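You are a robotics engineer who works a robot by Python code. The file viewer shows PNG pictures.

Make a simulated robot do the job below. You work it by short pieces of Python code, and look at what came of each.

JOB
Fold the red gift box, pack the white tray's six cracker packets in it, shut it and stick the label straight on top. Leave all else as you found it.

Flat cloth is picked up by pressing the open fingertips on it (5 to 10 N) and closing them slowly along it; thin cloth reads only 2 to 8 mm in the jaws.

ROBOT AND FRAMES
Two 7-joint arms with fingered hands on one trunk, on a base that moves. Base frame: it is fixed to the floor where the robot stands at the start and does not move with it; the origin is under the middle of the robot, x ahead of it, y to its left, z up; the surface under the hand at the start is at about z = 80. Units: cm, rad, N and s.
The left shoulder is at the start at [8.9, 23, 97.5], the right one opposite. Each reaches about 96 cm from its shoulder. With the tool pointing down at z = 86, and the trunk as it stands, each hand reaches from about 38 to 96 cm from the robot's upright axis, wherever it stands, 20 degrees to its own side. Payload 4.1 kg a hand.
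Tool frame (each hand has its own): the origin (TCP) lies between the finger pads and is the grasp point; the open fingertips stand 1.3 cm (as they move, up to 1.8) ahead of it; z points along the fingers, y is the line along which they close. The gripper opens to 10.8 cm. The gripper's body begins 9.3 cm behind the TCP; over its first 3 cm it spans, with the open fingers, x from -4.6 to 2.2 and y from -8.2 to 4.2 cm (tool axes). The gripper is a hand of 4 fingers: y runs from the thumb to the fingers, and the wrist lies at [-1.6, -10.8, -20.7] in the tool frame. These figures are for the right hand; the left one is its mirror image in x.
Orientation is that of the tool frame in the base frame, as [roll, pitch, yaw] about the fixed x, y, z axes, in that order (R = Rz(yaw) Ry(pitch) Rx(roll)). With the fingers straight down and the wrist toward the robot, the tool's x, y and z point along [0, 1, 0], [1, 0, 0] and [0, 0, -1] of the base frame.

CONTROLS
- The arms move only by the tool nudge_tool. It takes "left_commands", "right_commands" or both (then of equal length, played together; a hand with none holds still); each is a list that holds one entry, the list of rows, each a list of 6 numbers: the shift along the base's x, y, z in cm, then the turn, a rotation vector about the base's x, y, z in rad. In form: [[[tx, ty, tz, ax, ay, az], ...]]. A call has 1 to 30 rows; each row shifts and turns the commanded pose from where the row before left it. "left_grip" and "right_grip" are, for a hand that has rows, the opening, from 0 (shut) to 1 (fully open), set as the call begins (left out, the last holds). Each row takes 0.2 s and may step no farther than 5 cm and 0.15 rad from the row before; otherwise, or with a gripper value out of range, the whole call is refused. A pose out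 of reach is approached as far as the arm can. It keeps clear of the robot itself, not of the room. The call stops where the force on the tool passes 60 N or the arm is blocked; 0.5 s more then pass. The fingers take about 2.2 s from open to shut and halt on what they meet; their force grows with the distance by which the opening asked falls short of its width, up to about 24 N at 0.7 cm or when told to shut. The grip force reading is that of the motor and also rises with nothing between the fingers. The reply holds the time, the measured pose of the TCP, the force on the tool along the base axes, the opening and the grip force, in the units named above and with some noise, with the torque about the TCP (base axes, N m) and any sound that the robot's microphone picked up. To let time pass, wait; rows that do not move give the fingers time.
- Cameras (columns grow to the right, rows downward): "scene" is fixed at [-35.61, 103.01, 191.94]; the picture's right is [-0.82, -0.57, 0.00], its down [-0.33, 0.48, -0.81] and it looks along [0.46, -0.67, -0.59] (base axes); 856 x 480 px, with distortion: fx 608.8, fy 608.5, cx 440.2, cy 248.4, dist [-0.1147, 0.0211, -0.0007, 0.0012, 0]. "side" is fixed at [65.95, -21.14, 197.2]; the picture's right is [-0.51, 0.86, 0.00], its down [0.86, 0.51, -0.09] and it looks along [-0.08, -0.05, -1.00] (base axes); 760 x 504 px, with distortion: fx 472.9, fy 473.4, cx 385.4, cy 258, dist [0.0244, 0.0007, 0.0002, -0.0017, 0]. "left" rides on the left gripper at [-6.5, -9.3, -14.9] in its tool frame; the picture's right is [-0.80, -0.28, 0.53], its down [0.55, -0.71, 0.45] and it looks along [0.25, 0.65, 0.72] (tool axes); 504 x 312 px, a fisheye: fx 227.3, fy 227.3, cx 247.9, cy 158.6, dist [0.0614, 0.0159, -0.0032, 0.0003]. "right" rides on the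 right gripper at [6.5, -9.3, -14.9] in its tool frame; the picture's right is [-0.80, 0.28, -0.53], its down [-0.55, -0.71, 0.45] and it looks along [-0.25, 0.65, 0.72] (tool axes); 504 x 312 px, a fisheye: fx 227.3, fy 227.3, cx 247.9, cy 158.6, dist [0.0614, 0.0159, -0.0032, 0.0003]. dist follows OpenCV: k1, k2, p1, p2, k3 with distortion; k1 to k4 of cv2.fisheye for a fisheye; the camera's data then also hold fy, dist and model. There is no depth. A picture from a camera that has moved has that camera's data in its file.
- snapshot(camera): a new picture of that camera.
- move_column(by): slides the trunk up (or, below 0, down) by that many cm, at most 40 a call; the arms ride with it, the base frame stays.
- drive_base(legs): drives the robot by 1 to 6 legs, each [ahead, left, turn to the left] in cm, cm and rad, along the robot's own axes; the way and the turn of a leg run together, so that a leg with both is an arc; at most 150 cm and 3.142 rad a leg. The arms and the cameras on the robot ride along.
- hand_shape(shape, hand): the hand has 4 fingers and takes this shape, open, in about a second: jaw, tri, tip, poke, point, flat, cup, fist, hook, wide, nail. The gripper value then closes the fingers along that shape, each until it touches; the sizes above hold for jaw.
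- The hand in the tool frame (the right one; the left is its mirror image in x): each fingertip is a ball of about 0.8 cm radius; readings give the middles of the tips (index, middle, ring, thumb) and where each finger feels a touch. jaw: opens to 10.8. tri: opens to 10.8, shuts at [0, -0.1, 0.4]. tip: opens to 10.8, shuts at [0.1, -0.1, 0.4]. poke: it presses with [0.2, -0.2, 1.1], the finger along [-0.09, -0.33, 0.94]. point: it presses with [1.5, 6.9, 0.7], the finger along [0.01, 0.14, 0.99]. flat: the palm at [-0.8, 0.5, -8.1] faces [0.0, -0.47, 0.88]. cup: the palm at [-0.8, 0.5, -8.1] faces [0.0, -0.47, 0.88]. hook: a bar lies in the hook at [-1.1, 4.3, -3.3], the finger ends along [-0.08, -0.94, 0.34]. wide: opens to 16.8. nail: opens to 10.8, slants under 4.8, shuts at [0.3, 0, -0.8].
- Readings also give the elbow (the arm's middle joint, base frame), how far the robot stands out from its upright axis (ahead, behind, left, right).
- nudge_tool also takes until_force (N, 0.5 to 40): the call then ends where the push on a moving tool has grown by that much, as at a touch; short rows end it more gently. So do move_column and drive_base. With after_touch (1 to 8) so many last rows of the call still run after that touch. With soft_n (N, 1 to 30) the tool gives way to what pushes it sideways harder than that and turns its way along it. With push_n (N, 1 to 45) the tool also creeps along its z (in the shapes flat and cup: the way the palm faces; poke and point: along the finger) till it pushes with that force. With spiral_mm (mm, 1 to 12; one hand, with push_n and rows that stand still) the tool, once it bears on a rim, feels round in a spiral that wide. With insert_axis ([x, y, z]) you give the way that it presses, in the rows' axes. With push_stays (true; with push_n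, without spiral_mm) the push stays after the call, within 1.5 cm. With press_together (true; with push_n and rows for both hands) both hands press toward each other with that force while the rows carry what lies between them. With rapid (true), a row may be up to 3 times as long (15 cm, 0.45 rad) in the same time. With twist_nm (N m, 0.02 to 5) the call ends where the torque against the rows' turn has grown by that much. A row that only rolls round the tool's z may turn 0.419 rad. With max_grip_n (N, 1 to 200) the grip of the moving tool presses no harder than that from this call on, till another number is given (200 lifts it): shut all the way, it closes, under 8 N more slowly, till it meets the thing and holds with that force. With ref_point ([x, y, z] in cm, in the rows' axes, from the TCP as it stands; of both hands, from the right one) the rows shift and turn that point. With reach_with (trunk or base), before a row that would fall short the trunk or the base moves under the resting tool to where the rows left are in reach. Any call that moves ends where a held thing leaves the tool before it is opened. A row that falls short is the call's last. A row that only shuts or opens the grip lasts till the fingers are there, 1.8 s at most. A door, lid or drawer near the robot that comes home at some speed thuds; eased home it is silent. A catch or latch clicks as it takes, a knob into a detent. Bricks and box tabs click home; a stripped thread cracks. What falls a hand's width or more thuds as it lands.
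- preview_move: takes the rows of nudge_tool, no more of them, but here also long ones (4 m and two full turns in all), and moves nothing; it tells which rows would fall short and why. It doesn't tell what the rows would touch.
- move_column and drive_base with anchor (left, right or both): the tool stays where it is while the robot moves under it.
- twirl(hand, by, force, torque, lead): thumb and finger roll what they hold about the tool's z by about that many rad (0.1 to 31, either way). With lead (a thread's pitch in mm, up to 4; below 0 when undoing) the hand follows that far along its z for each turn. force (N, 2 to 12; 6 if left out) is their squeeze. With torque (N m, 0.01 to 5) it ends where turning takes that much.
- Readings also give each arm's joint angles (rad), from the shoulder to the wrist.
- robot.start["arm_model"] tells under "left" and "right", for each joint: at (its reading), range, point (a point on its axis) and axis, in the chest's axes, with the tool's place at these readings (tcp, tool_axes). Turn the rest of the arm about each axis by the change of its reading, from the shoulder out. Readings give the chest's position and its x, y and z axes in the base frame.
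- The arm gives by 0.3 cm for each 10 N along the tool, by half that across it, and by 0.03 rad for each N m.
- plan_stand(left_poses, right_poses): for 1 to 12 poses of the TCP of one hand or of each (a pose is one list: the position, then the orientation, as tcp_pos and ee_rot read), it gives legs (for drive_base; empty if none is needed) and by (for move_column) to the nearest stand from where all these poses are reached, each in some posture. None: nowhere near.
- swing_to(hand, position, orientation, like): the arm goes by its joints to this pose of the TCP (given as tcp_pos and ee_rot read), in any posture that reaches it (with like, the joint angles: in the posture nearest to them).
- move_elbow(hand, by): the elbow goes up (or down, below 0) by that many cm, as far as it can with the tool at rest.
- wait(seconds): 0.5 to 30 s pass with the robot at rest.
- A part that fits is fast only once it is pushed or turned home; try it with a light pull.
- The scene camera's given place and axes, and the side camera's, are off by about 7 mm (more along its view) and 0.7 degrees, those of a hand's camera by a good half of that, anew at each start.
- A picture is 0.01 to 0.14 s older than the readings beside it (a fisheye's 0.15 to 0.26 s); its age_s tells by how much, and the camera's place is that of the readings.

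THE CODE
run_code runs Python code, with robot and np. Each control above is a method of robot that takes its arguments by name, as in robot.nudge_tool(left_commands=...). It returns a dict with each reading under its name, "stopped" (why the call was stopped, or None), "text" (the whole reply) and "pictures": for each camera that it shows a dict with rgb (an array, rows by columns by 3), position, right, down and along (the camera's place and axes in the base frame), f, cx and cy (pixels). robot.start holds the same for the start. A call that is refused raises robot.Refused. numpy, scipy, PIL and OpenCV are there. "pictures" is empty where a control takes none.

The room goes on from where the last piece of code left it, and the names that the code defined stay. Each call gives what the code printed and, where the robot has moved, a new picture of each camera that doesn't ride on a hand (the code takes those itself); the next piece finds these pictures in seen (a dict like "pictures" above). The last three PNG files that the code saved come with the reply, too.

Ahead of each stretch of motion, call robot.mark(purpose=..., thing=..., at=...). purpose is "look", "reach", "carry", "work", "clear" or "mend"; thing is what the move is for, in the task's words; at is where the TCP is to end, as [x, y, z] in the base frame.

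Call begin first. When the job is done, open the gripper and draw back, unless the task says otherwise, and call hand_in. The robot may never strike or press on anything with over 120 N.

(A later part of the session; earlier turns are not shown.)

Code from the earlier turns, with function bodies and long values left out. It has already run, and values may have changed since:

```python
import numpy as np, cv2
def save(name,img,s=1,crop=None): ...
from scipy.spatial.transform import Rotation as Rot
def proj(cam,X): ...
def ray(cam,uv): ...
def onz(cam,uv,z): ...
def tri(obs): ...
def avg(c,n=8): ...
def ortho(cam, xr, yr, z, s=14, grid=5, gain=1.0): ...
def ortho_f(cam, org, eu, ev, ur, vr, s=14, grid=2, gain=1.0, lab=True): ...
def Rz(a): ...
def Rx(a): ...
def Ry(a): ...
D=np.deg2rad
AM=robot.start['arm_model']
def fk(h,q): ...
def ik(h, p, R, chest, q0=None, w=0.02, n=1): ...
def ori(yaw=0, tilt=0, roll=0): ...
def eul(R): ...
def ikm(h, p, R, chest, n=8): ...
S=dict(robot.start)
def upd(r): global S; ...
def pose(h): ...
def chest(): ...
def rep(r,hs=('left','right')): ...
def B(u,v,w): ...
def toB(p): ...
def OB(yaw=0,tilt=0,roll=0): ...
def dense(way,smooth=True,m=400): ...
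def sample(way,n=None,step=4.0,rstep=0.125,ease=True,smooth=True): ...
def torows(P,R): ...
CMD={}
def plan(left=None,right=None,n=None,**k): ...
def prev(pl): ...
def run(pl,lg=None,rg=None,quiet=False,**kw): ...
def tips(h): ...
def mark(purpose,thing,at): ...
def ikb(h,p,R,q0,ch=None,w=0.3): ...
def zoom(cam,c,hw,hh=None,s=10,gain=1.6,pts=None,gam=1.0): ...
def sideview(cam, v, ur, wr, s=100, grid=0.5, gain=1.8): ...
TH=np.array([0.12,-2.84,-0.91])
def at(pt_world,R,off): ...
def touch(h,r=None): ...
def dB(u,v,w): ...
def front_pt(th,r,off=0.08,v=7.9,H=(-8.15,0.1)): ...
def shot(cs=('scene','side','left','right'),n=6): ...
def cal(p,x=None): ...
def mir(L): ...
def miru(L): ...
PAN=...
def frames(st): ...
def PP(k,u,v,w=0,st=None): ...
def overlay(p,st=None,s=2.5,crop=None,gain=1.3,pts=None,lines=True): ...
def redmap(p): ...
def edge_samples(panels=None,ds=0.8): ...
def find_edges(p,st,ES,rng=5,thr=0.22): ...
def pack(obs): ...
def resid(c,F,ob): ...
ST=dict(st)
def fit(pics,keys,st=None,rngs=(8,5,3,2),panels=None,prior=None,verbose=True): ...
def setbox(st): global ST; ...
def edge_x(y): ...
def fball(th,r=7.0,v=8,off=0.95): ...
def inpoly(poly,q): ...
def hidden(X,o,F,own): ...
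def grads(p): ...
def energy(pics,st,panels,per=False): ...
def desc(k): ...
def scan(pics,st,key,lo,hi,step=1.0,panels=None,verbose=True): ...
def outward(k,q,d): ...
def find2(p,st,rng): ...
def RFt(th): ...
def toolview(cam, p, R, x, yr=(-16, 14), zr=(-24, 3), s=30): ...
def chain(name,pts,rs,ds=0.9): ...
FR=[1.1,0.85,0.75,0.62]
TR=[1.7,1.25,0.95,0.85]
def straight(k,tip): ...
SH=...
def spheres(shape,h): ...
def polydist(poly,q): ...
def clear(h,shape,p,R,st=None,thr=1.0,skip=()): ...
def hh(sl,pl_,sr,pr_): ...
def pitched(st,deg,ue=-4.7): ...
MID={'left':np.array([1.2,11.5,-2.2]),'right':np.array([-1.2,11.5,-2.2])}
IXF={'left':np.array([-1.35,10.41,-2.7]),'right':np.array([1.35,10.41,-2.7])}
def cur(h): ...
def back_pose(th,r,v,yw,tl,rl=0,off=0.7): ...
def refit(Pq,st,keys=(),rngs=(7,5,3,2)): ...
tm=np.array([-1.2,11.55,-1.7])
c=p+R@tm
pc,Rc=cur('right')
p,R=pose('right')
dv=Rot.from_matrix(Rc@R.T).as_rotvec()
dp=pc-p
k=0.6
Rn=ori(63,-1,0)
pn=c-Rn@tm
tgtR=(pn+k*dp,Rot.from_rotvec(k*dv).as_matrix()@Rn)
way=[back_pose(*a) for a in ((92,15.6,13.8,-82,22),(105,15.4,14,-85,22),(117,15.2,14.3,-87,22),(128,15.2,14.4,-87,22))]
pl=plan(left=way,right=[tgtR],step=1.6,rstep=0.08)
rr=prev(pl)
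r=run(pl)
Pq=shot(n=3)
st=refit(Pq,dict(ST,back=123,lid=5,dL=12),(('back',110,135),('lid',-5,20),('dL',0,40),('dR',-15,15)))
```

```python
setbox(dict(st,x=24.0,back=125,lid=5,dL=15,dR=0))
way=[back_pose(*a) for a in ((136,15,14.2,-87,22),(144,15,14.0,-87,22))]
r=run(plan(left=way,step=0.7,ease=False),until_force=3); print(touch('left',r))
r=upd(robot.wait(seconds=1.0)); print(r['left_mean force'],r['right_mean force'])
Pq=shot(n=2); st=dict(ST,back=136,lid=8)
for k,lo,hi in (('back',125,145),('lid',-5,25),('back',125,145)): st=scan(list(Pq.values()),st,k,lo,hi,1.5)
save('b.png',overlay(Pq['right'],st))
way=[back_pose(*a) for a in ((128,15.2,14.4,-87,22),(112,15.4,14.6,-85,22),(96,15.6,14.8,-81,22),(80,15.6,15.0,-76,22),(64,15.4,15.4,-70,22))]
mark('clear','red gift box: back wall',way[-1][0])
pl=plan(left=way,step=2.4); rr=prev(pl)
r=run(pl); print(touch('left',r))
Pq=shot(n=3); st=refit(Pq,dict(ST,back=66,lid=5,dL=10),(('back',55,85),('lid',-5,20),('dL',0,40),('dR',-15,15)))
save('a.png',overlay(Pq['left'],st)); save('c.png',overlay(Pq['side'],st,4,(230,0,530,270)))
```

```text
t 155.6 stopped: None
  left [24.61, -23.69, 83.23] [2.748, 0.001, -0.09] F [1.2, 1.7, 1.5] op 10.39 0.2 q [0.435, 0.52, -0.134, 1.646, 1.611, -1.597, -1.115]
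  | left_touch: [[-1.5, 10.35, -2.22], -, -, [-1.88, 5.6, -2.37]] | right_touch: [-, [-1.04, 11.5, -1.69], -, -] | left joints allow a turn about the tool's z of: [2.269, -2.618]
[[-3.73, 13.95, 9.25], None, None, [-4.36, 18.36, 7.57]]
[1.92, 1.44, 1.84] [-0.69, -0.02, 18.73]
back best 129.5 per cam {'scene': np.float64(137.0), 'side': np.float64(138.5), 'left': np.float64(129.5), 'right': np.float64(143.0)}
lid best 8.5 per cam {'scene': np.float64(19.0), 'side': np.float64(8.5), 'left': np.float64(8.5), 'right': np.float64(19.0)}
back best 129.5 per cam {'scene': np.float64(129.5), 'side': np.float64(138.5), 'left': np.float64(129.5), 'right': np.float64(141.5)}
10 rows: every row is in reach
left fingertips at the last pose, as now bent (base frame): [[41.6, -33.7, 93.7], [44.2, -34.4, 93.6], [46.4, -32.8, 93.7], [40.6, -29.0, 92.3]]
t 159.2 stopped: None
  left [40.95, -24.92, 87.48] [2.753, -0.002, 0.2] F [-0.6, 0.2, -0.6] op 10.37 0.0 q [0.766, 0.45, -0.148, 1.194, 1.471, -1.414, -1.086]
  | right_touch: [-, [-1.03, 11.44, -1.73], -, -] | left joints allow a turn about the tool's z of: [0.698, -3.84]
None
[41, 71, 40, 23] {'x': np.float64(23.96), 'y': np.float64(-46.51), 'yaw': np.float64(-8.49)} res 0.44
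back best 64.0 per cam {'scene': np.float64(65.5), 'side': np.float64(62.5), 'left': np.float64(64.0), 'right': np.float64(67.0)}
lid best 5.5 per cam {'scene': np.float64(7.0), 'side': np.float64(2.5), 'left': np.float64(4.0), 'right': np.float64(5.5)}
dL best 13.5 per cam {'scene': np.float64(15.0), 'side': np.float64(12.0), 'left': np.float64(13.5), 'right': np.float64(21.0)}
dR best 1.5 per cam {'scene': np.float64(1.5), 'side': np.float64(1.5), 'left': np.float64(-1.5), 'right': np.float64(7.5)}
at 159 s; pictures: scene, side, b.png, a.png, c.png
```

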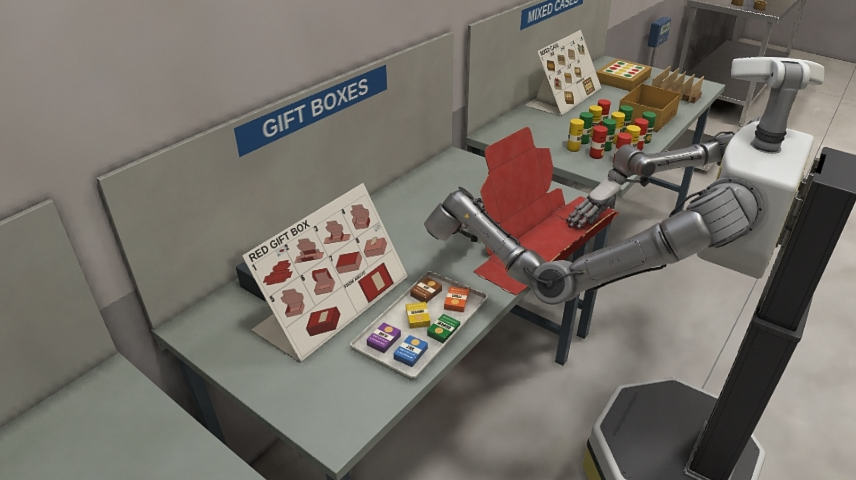

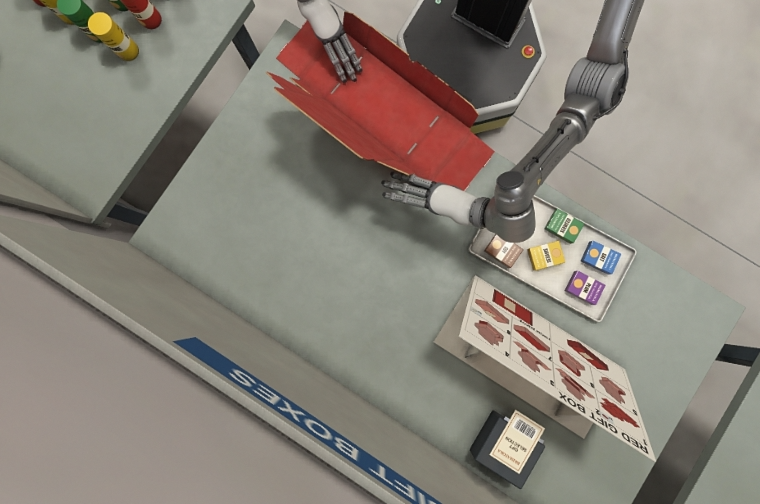

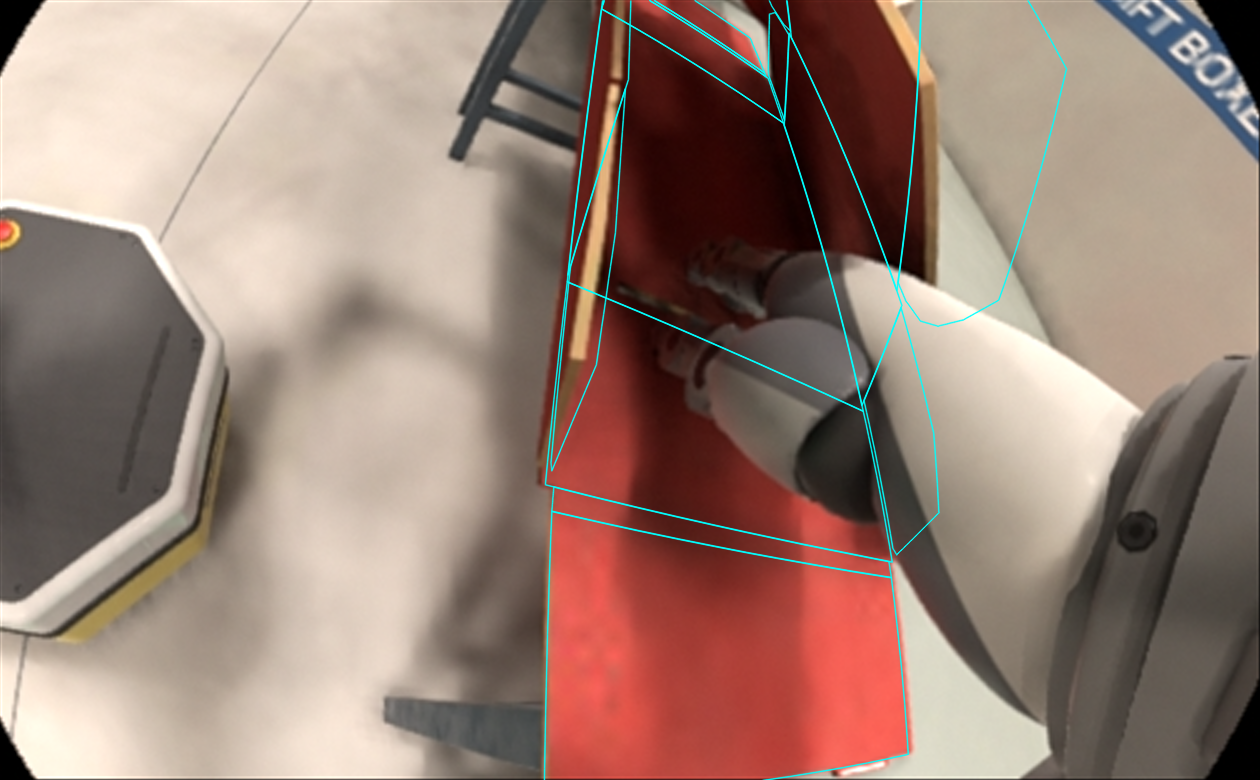

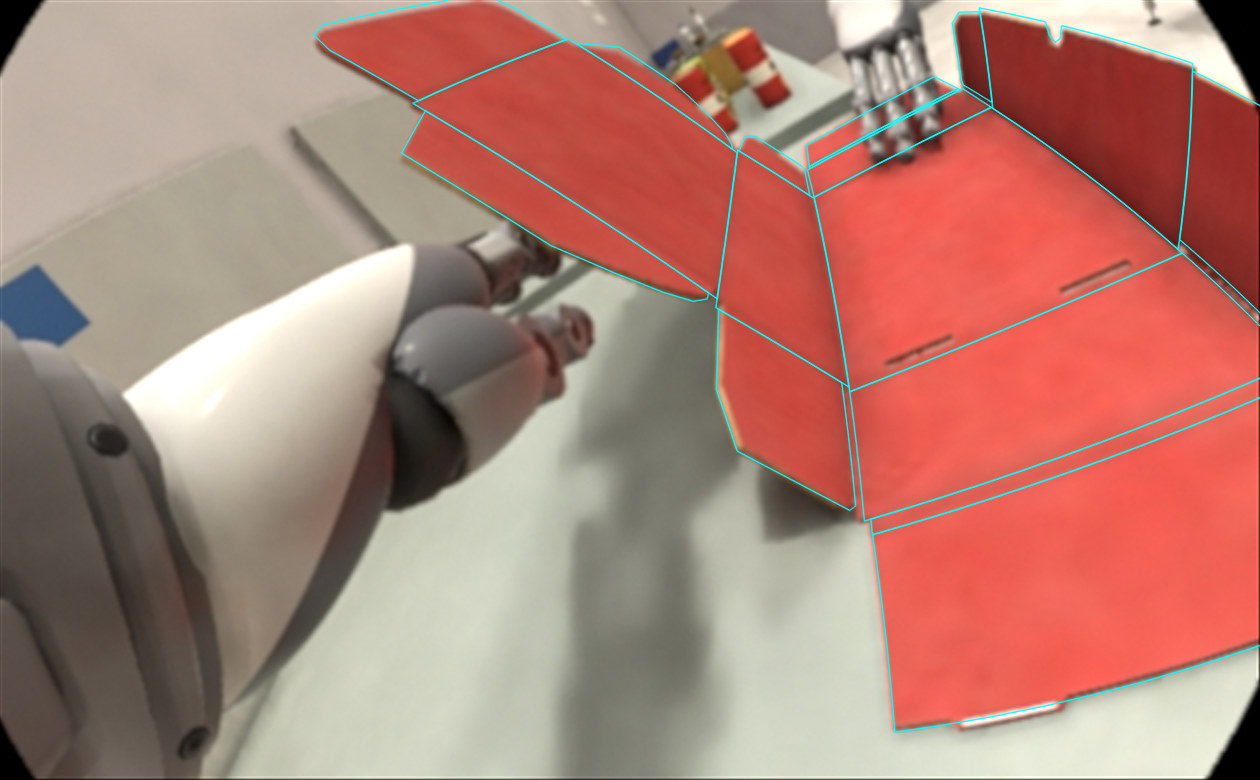

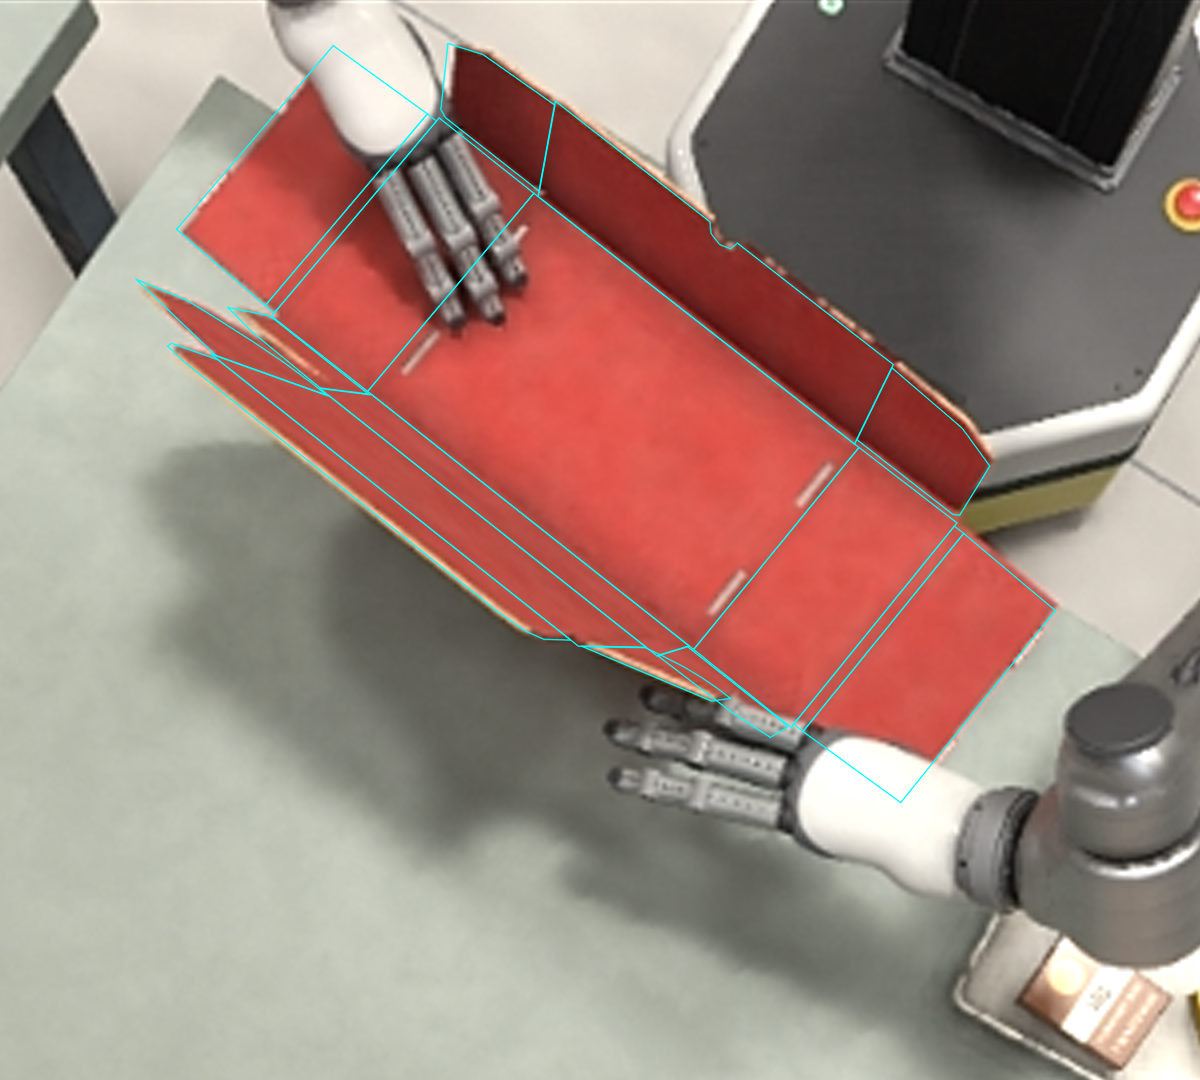

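```python
print(st)
print(ST)
Pq=shot(['scene','side','left','right'],3)
save('a.png',Pq['side']['rgb'],4,(230,0,530,270))
save('b.png',Pq['scene']['rgb'],2)
from PIL import Image
im=np.hstack([Pq['left']['rgb'],Pq['right']['rgb']])
save('c.png',im,2)
import inspect
```

```text
{'x': np.float64(23.956403494972353), 'y': np.float64(-46.51023217144045), 'z': 80.09, 'yaw': np.float64(-8.486463099365906), 'rx': 0, 'ry': 0, 'front': 74, 'back': 64.0, 'lid': 5.5, 'tuck': 0, 'eBL': 0.0, 'eFL': 0, 'dL': 13.5, 'oL': 0, 'sL': 0.0, 'iL': 0.0, 'eBR': 0.0, 'eFR': 0, 'dR': 1.5, 'oR': 0, 'sR': 0.0, 'iR': 0.0}
{'x': 24.0, 'y': np.float64(-46.570707905620246), 'z': 80.09, 'yaw': np.float64(-8.367765868151752), 'rx': 0, 'ry': 0, 'front': 74, 'back': 125, 'lid': 5, 'tuck': 0, 'eBL': 0.0, 'eFL': 0, 'dL': 15, 'oL': 0, 'sL': 0.0, 'iL': 0.0, 'eBR': 0.0, 'eFR': 0, 'dR': 0, 'oR': 0, 'sR': 0.0, 'iR': 0.0}
at 159 s; pictures: a.png, b.png
```

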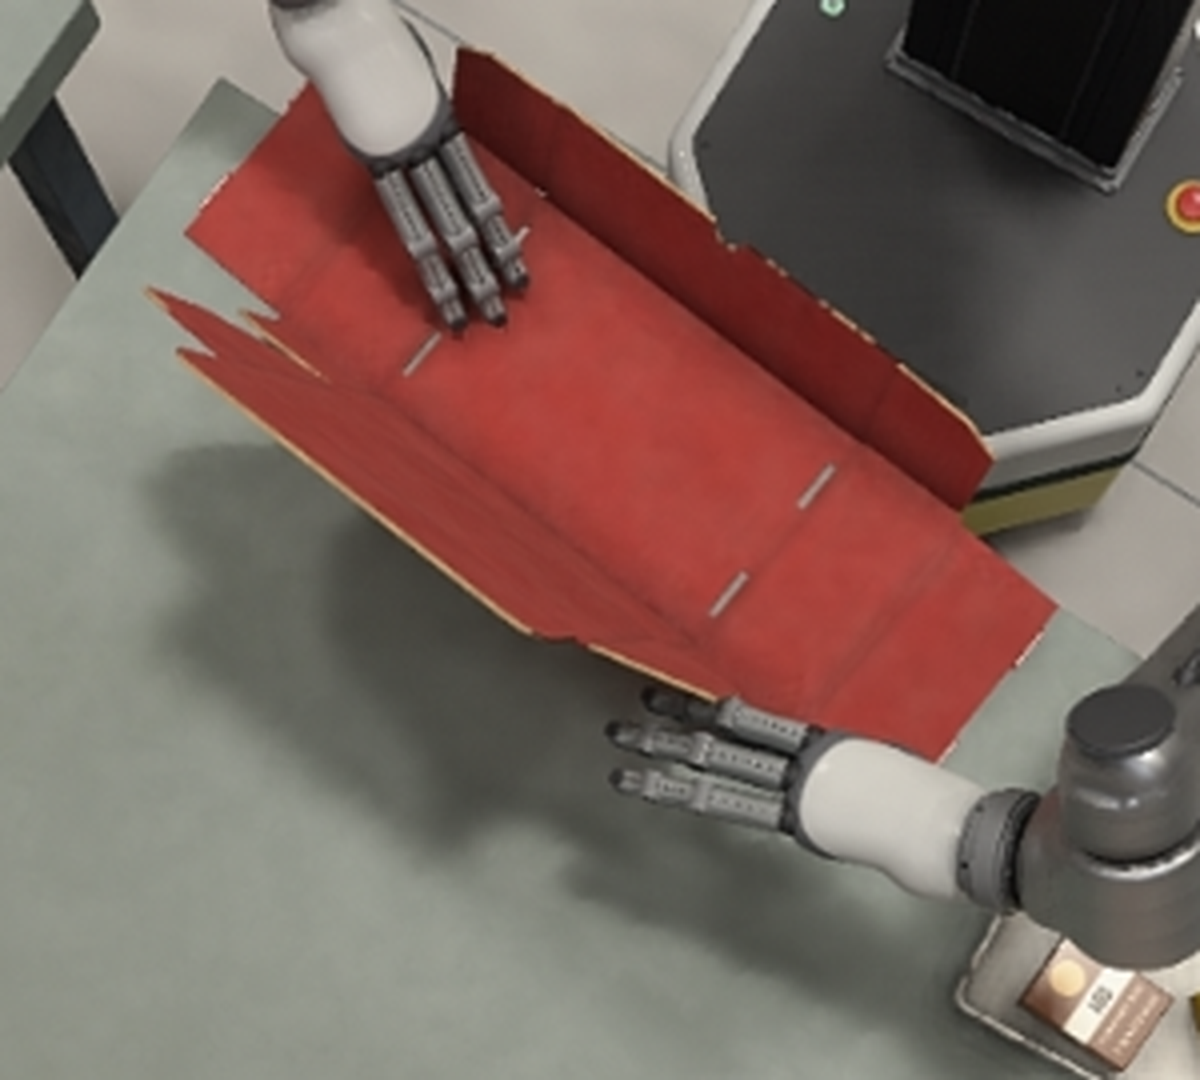

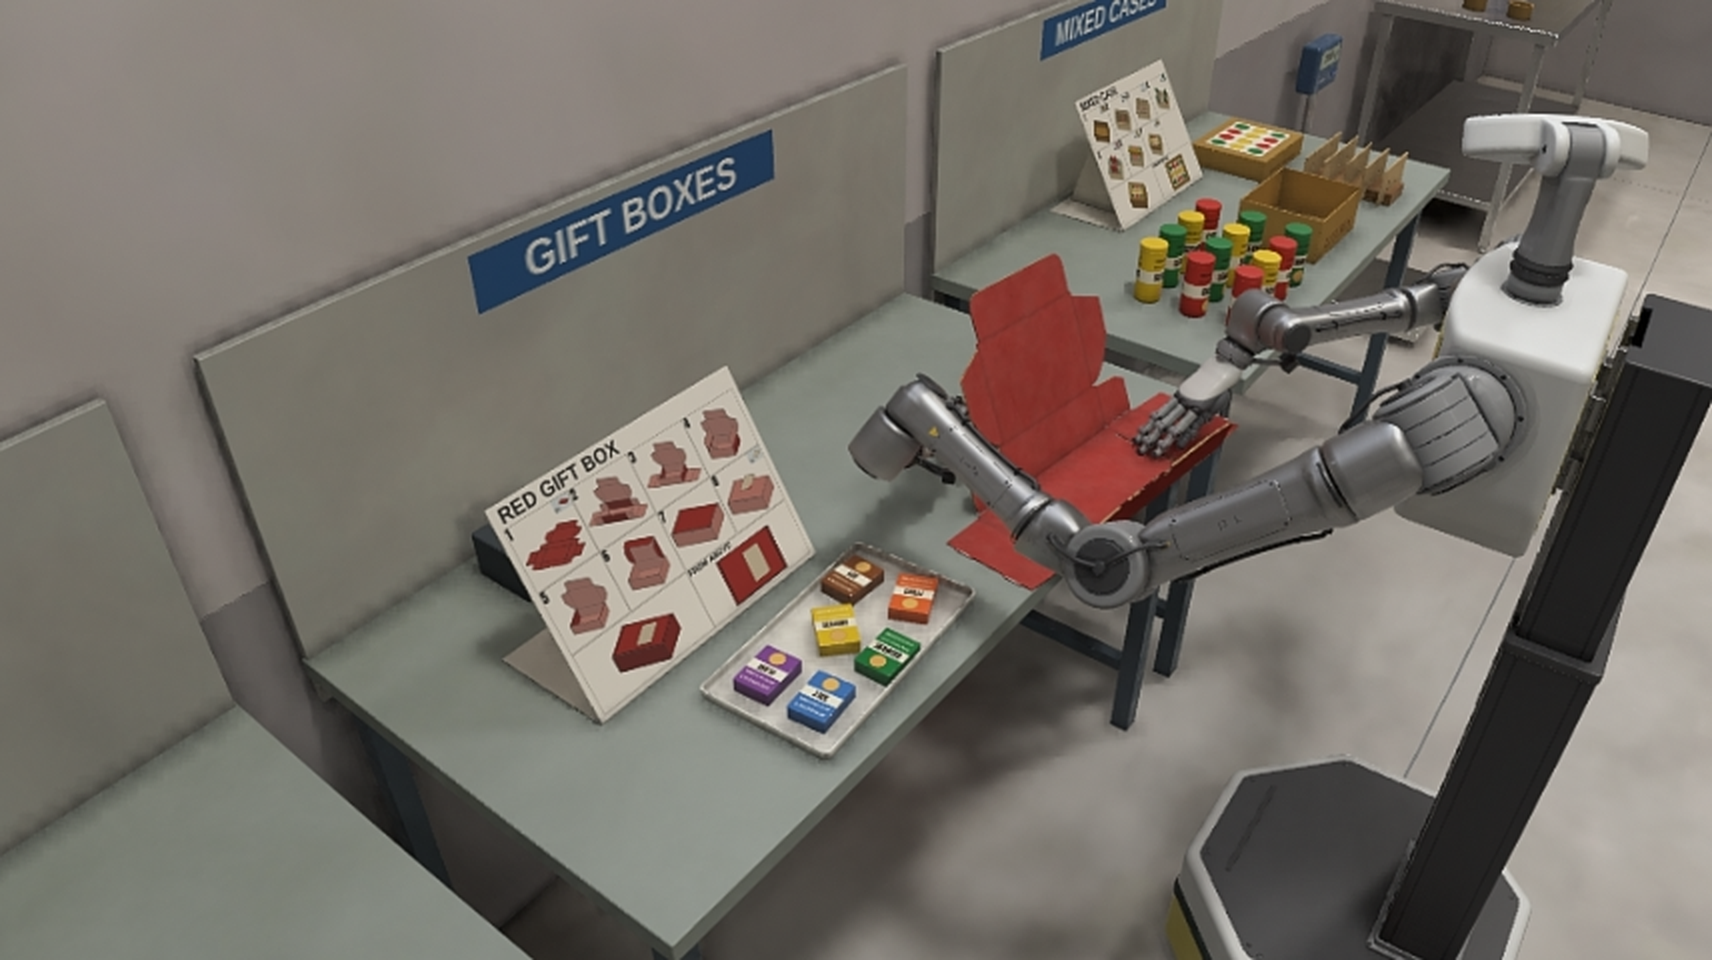

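```python
setbox(st)
for k,v in PAN.items(): print(k,v)
print(SH); print(FR,TR); print(MID,IXF,TH)
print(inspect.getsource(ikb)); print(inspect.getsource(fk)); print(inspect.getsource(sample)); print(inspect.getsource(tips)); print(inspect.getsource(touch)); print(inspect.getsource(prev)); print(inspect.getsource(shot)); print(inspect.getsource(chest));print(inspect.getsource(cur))
print(S['text'])
im=np.hstack([overlay(Pq['left'],st,2,None,1.0),overlay(Pq['right'],st,2,None,1.0)])
save('c.png',im,1)
```

```text
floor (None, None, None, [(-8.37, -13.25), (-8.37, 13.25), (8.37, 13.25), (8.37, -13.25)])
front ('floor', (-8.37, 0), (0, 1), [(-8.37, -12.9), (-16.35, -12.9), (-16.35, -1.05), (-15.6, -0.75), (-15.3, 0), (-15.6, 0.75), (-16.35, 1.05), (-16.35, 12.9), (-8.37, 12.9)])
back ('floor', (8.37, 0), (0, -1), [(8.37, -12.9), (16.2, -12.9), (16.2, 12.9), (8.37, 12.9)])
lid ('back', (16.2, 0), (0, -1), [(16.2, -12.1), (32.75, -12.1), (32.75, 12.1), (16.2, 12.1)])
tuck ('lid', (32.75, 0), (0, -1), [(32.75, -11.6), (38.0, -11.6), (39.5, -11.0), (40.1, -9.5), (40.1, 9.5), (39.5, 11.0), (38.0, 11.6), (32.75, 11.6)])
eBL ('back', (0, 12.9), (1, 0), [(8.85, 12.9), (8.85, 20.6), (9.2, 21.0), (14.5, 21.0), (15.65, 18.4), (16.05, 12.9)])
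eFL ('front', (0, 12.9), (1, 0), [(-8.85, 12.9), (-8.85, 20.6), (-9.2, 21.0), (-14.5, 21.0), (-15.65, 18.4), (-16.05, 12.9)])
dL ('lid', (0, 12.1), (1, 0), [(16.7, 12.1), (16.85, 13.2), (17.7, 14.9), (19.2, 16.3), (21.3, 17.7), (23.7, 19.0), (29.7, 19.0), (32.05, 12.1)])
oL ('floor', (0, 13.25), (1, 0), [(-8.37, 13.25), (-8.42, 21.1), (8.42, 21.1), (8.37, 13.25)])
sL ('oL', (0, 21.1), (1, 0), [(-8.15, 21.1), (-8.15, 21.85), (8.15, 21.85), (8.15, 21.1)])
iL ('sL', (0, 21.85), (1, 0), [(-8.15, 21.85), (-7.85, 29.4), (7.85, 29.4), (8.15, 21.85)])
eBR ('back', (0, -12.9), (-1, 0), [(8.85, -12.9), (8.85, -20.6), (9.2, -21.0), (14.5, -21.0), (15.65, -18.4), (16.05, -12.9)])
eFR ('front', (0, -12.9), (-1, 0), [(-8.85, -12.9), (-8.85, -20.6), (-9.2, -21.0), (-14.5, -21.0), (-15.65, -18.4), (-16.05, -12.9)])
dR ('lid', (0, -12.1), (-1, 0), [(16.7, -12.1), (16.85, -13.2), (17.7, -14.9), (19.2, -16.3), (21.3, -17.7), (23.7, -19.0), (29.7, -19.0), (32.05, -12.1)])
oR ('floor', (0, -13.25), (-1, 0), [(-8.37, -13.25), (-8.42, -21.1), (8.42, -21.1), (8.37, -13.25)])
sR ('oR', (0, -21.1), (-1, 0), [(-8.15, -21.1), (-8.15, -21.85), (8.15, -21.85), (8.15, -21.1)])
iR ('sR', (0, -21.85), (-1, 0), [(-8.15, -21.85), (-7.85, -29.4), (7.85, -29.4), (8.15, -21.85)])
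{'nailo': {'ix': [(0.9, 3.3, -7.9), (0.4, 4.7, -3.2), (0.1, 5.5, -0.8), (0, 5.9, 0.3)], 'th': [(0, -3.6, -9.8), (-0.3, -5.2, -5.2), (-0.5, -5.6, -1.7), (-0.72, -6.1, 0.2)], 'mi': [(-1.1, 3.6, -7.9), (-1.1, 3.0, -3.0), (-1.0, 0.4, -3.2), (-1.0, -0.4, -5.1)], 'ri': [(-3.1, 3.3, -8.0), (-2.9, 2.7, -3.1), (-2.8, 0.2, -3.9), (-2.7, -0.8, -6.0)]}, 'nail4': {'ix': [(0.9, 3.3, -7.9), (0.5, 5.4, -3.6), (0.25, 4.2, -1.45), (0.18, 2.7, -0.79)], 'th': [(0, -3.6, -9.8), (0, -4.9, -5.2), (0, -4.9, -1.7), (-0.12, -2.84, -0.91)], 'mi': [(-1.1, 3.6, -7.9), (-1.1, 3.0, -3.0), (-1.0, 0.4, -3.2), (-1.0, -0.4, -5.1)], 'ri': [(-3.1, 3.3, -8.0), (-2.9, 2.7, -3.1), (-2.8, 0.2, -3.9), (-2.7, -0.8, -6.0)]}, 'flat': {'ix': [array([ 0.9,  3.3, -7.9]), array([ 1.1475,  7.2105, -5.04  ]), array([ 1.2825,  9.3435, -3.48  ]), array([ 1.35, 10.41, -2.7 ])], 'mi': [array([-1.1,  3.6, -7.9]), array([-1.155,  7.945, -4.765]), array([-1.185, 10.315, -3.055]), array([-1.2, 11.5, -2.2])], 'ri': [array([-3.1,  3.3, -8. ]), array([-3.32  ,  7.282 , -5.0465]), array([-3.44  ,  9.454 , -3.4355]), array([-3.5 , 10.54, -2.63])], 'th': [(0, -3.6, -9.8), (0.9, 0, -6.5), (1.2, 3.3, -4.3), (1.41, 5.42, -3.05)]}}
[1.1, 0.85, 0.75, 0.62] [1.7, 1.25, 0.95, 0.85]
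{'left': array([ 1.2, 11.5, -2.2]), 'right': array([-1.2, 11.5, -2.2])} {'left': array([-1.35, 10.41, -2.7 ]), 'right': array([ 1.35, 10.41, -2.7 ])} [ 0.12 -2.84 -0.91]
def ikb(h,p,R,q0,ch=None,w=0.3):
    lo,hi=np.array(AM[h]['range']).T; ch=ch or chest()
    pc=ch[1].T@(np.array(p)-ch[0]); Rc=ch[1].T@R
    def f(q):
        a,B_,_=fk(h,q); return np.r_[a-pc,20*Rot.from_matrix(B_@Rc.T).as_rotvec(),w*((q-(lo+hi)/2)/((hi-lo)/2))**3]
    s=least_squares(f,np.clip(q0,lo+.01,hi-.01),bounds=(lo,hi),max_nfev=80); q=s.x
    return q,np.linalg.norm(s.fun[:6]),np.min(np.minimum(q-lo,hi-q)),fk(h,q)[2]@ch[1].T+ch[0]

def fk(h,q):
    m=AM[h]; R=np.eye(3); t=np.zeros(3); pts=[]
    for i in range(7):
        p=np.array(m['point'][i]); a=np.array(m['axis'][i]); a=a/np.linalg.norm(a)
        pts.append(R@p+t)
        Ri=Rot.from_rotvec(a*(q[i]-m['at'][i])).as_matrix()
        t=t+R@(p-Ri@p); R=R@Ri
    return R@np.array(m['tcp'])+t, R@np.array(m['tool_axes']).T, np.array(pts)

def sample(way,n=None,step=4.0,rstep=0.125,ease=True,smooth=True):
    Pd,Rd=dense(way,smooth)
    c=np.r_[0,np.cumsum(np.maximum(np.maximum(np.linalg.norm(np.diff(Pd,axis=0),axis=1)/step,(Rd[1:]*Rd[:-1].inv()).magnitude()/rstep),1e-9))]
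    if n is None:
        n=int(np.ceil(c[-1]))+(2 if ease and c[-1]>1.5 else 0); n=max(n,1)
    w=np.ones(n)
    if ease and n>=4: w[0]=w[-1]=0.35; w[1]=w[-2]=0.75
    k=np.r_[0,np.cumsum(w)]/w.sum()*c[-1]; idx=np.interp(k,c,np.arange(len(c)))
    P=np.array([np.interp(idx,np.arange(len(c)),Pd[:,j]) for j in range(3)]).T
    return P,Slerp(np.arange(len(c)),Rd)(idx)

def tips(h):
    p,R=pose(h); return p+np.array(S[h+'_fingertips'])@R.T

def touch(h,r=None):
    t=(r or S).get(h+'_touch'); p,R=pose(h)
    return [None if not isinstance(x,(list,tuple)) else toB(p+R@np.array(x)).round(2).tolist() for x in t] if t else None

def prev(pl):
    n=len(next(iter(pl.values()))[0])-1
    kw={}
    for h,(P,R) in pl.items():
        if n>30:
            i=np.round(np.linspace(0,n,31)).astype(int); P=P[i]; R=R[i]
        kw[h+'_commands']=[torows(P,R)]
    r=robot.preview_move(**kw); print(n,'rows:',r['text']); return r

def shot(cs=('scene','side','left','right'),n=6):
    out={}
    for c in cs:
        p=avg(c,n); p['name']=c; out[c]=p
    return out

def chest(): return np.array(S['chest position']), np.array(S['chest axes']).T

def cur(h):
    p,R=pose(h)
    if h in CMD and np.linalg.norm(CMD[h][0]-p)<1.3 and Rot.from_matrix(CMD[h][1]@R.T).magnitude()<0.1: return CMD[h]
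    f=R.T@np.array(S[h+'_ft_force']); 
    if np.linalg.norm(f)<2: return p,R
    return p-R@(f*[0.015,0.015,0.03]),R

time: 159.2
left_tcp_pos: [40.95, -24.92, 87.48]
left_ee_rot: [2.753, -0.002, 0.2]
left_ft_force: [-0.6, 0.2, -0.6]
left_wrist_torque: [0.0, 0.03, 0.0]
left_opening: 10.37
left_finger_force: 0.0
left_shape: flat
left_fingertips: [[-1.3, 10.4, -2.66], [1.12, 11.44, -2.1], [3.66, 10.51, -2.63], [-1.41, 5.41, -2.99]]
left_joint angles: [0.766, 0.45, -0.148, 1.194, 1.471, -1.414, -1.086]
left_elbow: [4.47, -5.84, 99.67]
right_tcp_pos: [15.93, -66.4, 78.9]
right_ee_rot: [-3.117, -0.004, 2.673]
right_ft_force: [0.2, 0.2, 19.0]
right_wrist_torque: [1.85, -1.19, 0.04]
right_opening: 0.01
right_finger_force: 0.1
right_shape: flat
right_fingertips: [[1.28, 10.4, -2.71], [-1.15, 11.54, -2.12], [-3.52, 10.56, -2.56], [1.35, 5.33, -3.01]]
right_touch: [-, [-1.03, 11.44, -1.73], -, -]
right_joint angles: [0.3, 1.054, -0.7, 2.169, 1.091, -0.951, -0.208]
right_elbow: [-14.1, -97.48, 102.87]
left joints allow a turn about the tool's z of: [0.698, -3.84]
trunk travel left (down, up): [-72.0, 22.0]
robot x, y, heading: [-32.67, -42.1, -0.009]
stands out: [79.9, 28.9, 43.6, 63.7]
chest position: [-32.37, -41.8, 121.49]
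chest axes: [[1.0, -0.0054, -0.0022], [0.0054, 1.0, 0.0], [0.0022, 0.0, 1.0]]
at 159 s; pictures: none, as the robot has not moved
```

View c.png

```text
The path c.png is not an absolute path, it should start with `/`. Maybe you meant /c.png?
```

```python
import os; print(os.getcwd(), os.listdir('.'))
save('d.png',im,1)
```

```text
/workdir/runs/start0 ['now.json', '.link', '.new', 'a.png', '.mark', 'c.png', '.shown', 'card.png', 'printed.txt', 'o_all.png', 'left.png', 'pics', 'o_side.png', 'o_right.png', 'b.png', 'right.png']
at 159 s; pictures: none, as the robot has not moved
```

View /workdir/runs/start0/d.png

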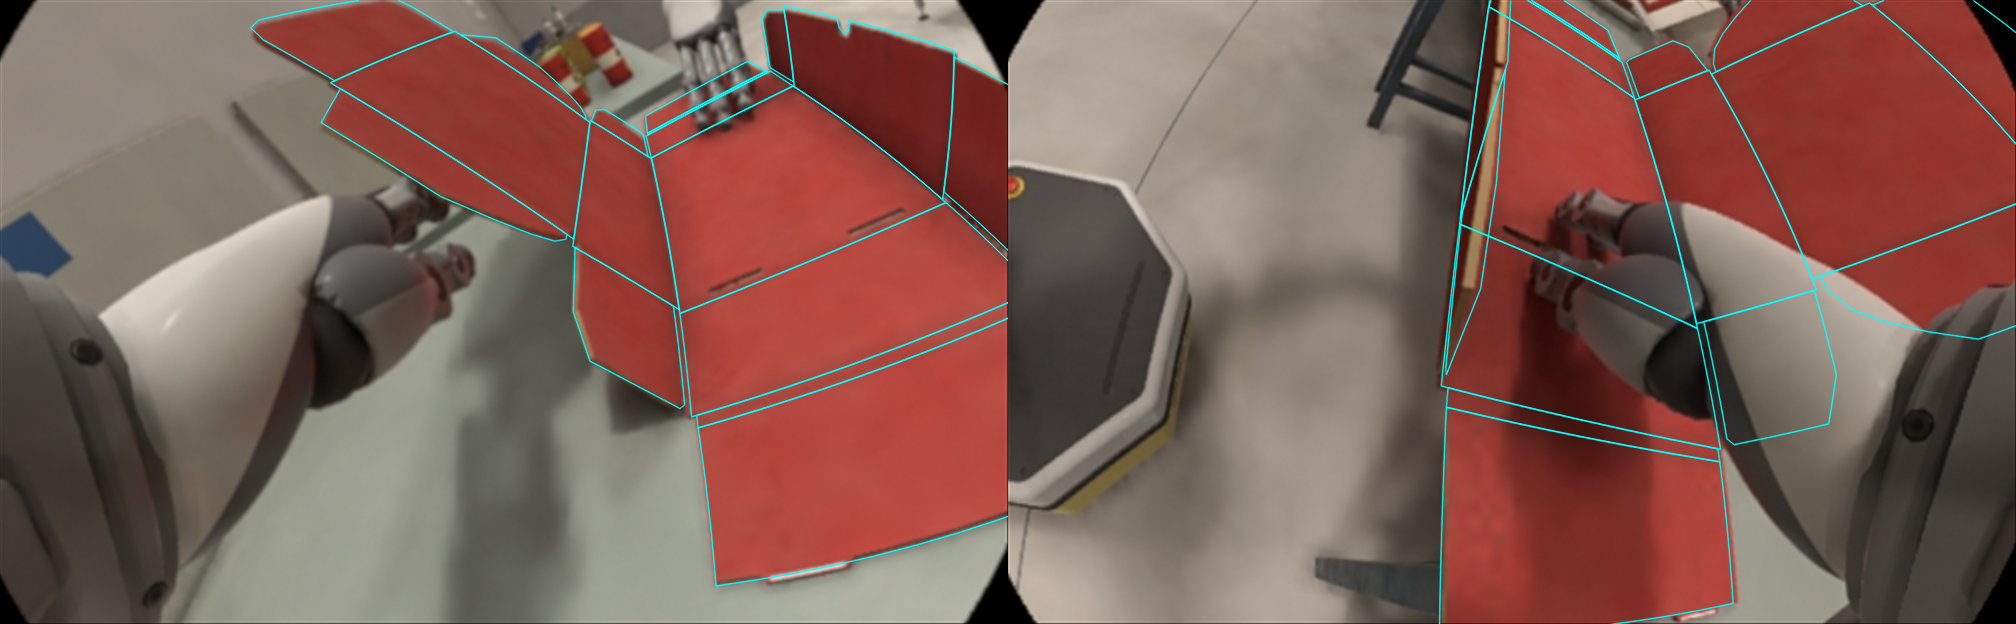

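View /workdir/runs/start0/card.png

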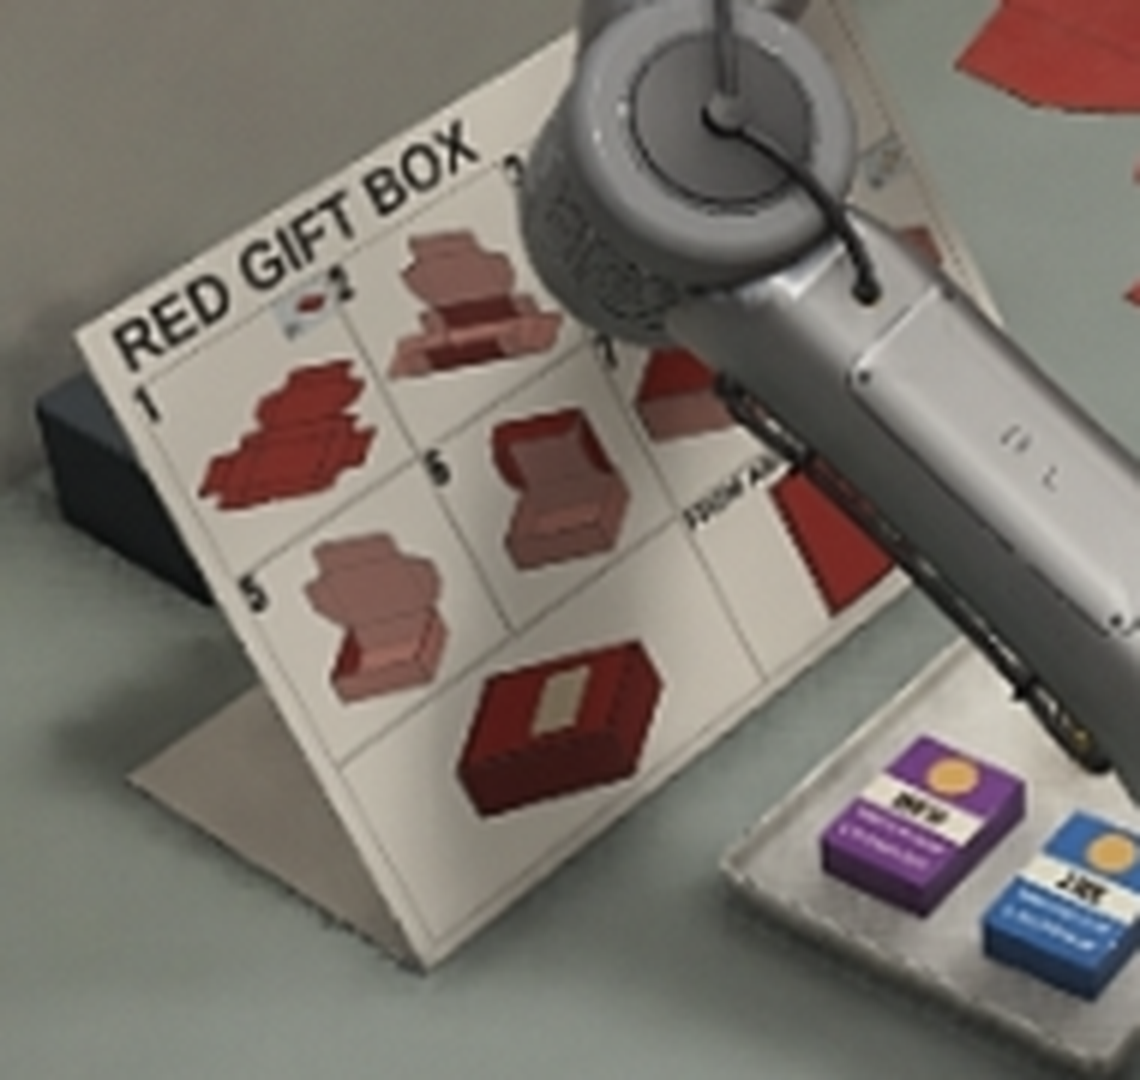

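```python
from scipy.optimize import minimize
def jaw(g):
    # right hand model, g = grip 0..1
    def fin(b,t,L,sgn,fr):
        b=np.array(b,float); t=np.array(t,float); d=t-b; n=np.linalg.norm(d); e=d/n
        o=np.array([0,sgn,0.]); o=o-e*(o@e); o/=np.linalg.norm(o)
        hgt=0.45*np.sqrt(max(L*L-n*n,0))
        return [b,b+d*fr[0]+o*hgt,b+d*fr[1]+o*hgt*0.45,t]
    y=0.8+5.35*g
    return {'ix':fin((0.9,3.3,-7.9),(0.9,y,0.4),8.8,1,(0.56,0.86)),'mi':fin((-1.1,3.6,-7.9),(-1.0,y,0.4),9.3,1,(0.56,0.86)),
            'ri':fin((-3.1,3.3,-8.0),(-2.8,y,0.0),8.6,1,(0.56,0.86)),'th':fin((0,-3.6,-9.8),(0.1-0.8*g,-0.9-5.2*g,0.25),10.6,-1,(0.46,0.81))}
def jt(h,f,g):
    p=np.array(jaw(g)[f][-1]); return p*[-1,1,1] if h=='left' else p
def Mv(phi,Mp):  # virgin crease moment, N cm
    return Mp*np.interp(abs(phi),[0,15,50,100,180],[0,1,1,0.4,0.38])*np.sign(phi)
_g=np.arange(0,200,0.25); _E=np.r_[0,np.cumsum([Mv(a+0.125,1) for a in _g[:-1]])]*D(0.25)
def qsim(h,poses,st0,springs,virgin,panels,shapes=None,g=1.0,every=1):
    keys=list(springs)+list(virgin); x=np.array([st0[k] for k in keys],float); out=[]
    for i,(p,R) in enumerate(poses):
        nm,P,rs=spheres(jaw(g if shapes is None else shapes[i]),h); X=p+P@R.T
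        def E(x,info=False):
            s=dict(st0,**dict(zip(keys,x))); F=frames(s); e=0; C=[]
            for k,(k0,kk) in springs.items(): e+=0.5*kk*D(s[k]-k0)**2
            for k,Mp in virgin.items(): e+=Mp*np.interp(abs(s[k]),_g,_E)
            for k in panels:
                Rk,t=F[k]; q=(X-t)@Rk; d=np.hypot(polydist(PAN[k][3],q[:,:2]),q[:,2])-rs-0.1
                e+=20*np.sum(np.minimum(d,0)**2)
                if info and d.min()<0: j=d.argmin(); C.append('%s-%s@(%.1f,%.1f)'%(nm[j],k,q[j,0],q[j,1]))
                if k[0] in 'ei':
                    Q=np.array(PAN[k][3]); z=(np.c_[Q,np.zeros(len(Q))]@Rk.T+t)[:,2]-80.2; e+=20*np.sum(np.minimum(z,0)**2)*(k[0]=='e')
            return C if info else e
        x=minimize(E,x,method='L-BFGS-B',bounds=[(a-8,a+8) for a in x],options=dict(eps=1e-3,maxiter=25)).x
        s=dict(st0,**dict(zip(keys,x))); out.append(s)
        if i%every==0 or i==len(poses)-1:
            print(i,toB(p+R@jt(h,'mi',g if shapes is None else shapes[i])).round(1),{k:round(s[k]) for k in keys},E(x,True),'|',clear(h,jaw(g if shapes is None else shapes[i]),p,R,s,0.5,skip=tuple(panels)))
    return out
def densify(way,step=0.35):
    P,R=sample(way,step=step,rstep=0.02,ease=False); return [(P[i],R[i].as_matrix()) for i in range(len(P))]
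print([np.array(AM[h]['range']).round(2).tolist() for h in AM])
def ovh(s):
    return [round(float(edge_x(p[1])-p[0]),2) for p in [PP('iL',-7.85,29.4,0,s),PP('oL',-8.4,21,0,s),PP('floor',-8.37,0,0,s),PP('oR',-8.4,-21,0,s),PP('iR',-7.85,-29.4,0,s)]]
piv=tips('right')[1]; print('holder',toB(piv))
def yawed(s,a):
    c=piv[:2]+(Rz(D(a))[:2,:2]@(np.array([s['x'],s['y']])-piv[:2])); return dict(s,x=c[0],y=c[1],yaw=s['yaw']+a)
for a in (0,4,5,6,7): print(a,ovh(yawed(st,a)))
for yaw in (-90,-75,-60):
  for tilt in (-10,0,20,40):
    R=OB(yaw,tilt,0); row=[]
    for pt in ((13,20,2.5),(3,7,3),(-13,20,2.5),(-7,31,-1.5),(0,13,14)):
        p,_=at(B(*pt),R,jt('left','mi',1)); q,e,m,J=ikb('left',p,R,S['left_joint angles']); row.append((round(e,1),round(m,2)))
    print(yaw,tilt,row)
```

```text
[[[-1.15, 2.97], [-0.4, 2.57], [-2.57, 2.57], [0.03, 2.51], [-2.86, 2.86], [-2.01, 2.01], [-3.0, 3.0]], [[-1.15, 2.97], [-0.4, 2.57], [-2.57, 2.57], [0.03, 2.51], [-2.86, 2.86], [-2.01, 2.01], [-3.0, 3.0]]]
holder [ -0.25423093 -10.22246057   0.73097366]
0 [-0.65, 0.79, 3.01, 5.29, 5.64]
4 [2.15, 3.01, 3.76, 4.58, 4.34]
5 [2.84, 3.56, 3.95, 4.39, 4.01]
6 [3.54, 4.11, 4.13, 4.21, 3.68]
7 [4.23, 4.65, 4.3, 4.02, 3.34]
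-90 -10 [(np.float64(0.0), np.float64(0.72)), (np.float64(0.0), np.float64(0.8)), (np.float64(0.0), np.float64(0.3)), (np.float64(0.0), np.float64(0.69)), (np.float64(0.0), np.float64(0.6))]
-90 0 [(np.float64(0.0), np.float64(0.66)), (np.float64(0.0), np.float64(0.85)), (np.float64(0.0), np.float64(0.38)), (np.float64(0.0), np.float64(0.82)), (np.float64(0.0), np.float64(0.64))]
-90 20 [(np.float64(0.3), np.float64(0.34)), (np.float64(0.0), np.float64(0.82)), (np.float64(0.0), np.float64(0.61)), (np.float64(0.0), np.float64(0.58)), (np.float64(0.0), np.float64(0.76))]
-90 40 [(np.float64(3.3), np.float64(0.33)), (np.float64(0.0), np.float64(0.63)), (np.float64(0.0), np.float64(0.58)), (np.float64(0.0), np.float64(0.28)), (np.float64(0.0), np.float64(0.62))]
-75 -10 [(np.float64(0.0), np.float64(0.86)), (np.float64(0.0), np.float64(0.67)), (np.float64(0.0), np.float64(0.2)), (np.float64(0.0), np.float64(0.58)), (np.float64(0.0), np.float64(0.47))]
-75 0 [(np.float64(0.0), np.float64(0.85)), (np.float64(0.0), np.float64(0.67)), (np.float64(0.0), np.float64(0.26)), (np.float64(0.0), np.float64(0.67)), (np.float64(0.0), np.float64(0.47))]
-75 20 [(np.float64(0.0), np.float64(0.74)), (np.float64(0.0), np.float64(0.76)), (np.float64(0.0), np.float64(0.43)), (np.float64(0.0), np.float64(0.76)), (np.float64(0.0), np.float64(0.54))]
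-75 40 [(np.float64(0.0), np.float64(0.52)), (np.float64(0.0), np.float64(0.85)), (np.float64(0.0), np.float64(0.68)), (np.float64(0.0), np.float64(0.51)), (np.float64(0.0), np.float64(0.69))]
-60 -10 [(np.float64(0.0), np.float64(0.97)), (np.float64(0.0), np.float64(0.57)), (np.float64(0.0), np.float64(0.12)), (np.float64(0.0), np.float64(0.47)), (np.float64(0.0), np.float64(0.36))]
-60 0 [(np.float64(0.0), np.float64(1.0)), (np.float64(0.0), np.float64(0.54)), (np.float64(0.0), np.float64(0.15)), (np.float64(0.0), np.float64(0.52)), (np.float64(0.0), np.float64(0.32))]
-60 20 [(np.float64(0.0), np.float64(1.01)), (np.float64(0.0), np.float64(0.57)), (np.float64(0.0), np.float64(0.26)), (np.float64(0.0), np.float64(0.7)), (np.float64(0.0), np.float64(0.34))]
-60 40 [(np.float64(0.0), np.float64(0.84)), (np.float64(0.0), np.float64(0.72)), (np.float64(0.0), np.float64(0.48)), (np.float64(0.0), np.float64(0.72)), (np.float64(0.0), np.float64(0.45))]
at 159 s; pictures: none, as the robot has not moved
```

```python
st0=dict(st); sq=yawed(st0,6.0); setbox(sq)
def JP(h,u,v,w,yaw,tilt=0,roll=0,g=1.0,f='mi'):
    sg=1 if h=='left' else -1
    return at(B(u,sg*v,w),OB(sg*yaw,tilt,sg*roll),jt(h,f,g))
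print(np.round(OB(-90,0,10)[:,2],2))
wayB=[JP('left',12.9,19.6,2.0,-85,0,-10),JP('left',9.5,19.6,2.2,-85,0,-10),JP('left',6.0,18.0,3.0,-85,0,-7),JP('left',3.4,14.3,3.6,-85,0,0),JP('left',2.6,10.3,3.4,-85,0,0),JP('left',4.0,7.9,3.0,-85,0,0),JP('left',5.4,7.2,2.8,-85,0,0)]
import time; t0=time.time()
o=qsim('left',densify(wayB),sq,{'back':(64,9.0)},{'eBL':11.0},['eBL','back'],every=4)
print(time.time()-t0)
```

```text
[ 0.17 -0.01 -0.98]
0 [12.9 19.6  2. ] {'back': 68, 'eBL': 1} ['ix1-eBL@(15.1,20.5)'] | 
4 [11.5 19.7  2. ] {'back': 77, 'eBL': 3} ['ix1-eBL@(14.6,20.5)'] | 
8 [10.1 19.6  2.1] {'back': 76, 'eBL': 0} ['mi1-eBL@(14.9,19.4)'] | 
12 [ 8.7 19.5  2.3] {'back': 82, 'eBL': 6} ['mi2-eBL@(12.0,19.2)'] | 
16 [ 7.5 19.   2.6] {'back': 85, 'eBL': 17} ['ix1-eBL@(14.7,20.3)'] | 
20 [ 6.3 18.2  2.9] {'back': 96, 'eBL': 32} ['ix2-eBL@(13.0,19.3)'] | 
24 [ 5.3 17.4  3.2] {'back': 97, 'eBL': 36} ['ix1-eBL@(14.6,19.3)'] | 
28 [ 4.4 16.3  3.4] {'back': 96, 'eBL': 51} ['ix1-eBL@(14.9,19.3)'] | mi0-dL 0.5, palmT-dL 0.5
32 [ 3.7 15.1  3.5] {'back': 79, 'eBL': 81} ['mi1-eBL@(14.9,19.0)'] | 
36 [ 3.2 13.8  3.6] {'back': 63, 'eBL': 92} ['mi1-eBL@(12.9,20.8)'] | 
40 [ 2.9 12.5  3.5] {'back': 62, 'eBL': 103} ['mi2-eBL@(10.1,20.0)'] | 
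44 [ 2.6 11.1  3.5] {'back': 61, 'eBL': 115} ['riT-eBL@(9.8,18.4)'] | 
48 [2.7 9.7 3.3] {'back': 60, 'eBL': 127} ['riT-eBL@(9.6,18.8)'] | 
52 [3.4 8.5 3.1] {'back': 59, 'eBL': 140} ['riT-eBL@(9.7,19.0)'] | 
56 [4.4 7.6 2.9] {'back': 58, 'eBL': 152} ['riT-eBL@(10.0,19.1)'] | 
59 [5.4 7.2 2.8] {'back': 56, 'eBL': 160} ['riT-eBL@(10.3,19.0)'] | 
5.609640121459961
at 159 s; pictures: none, as the robot has not moved
```

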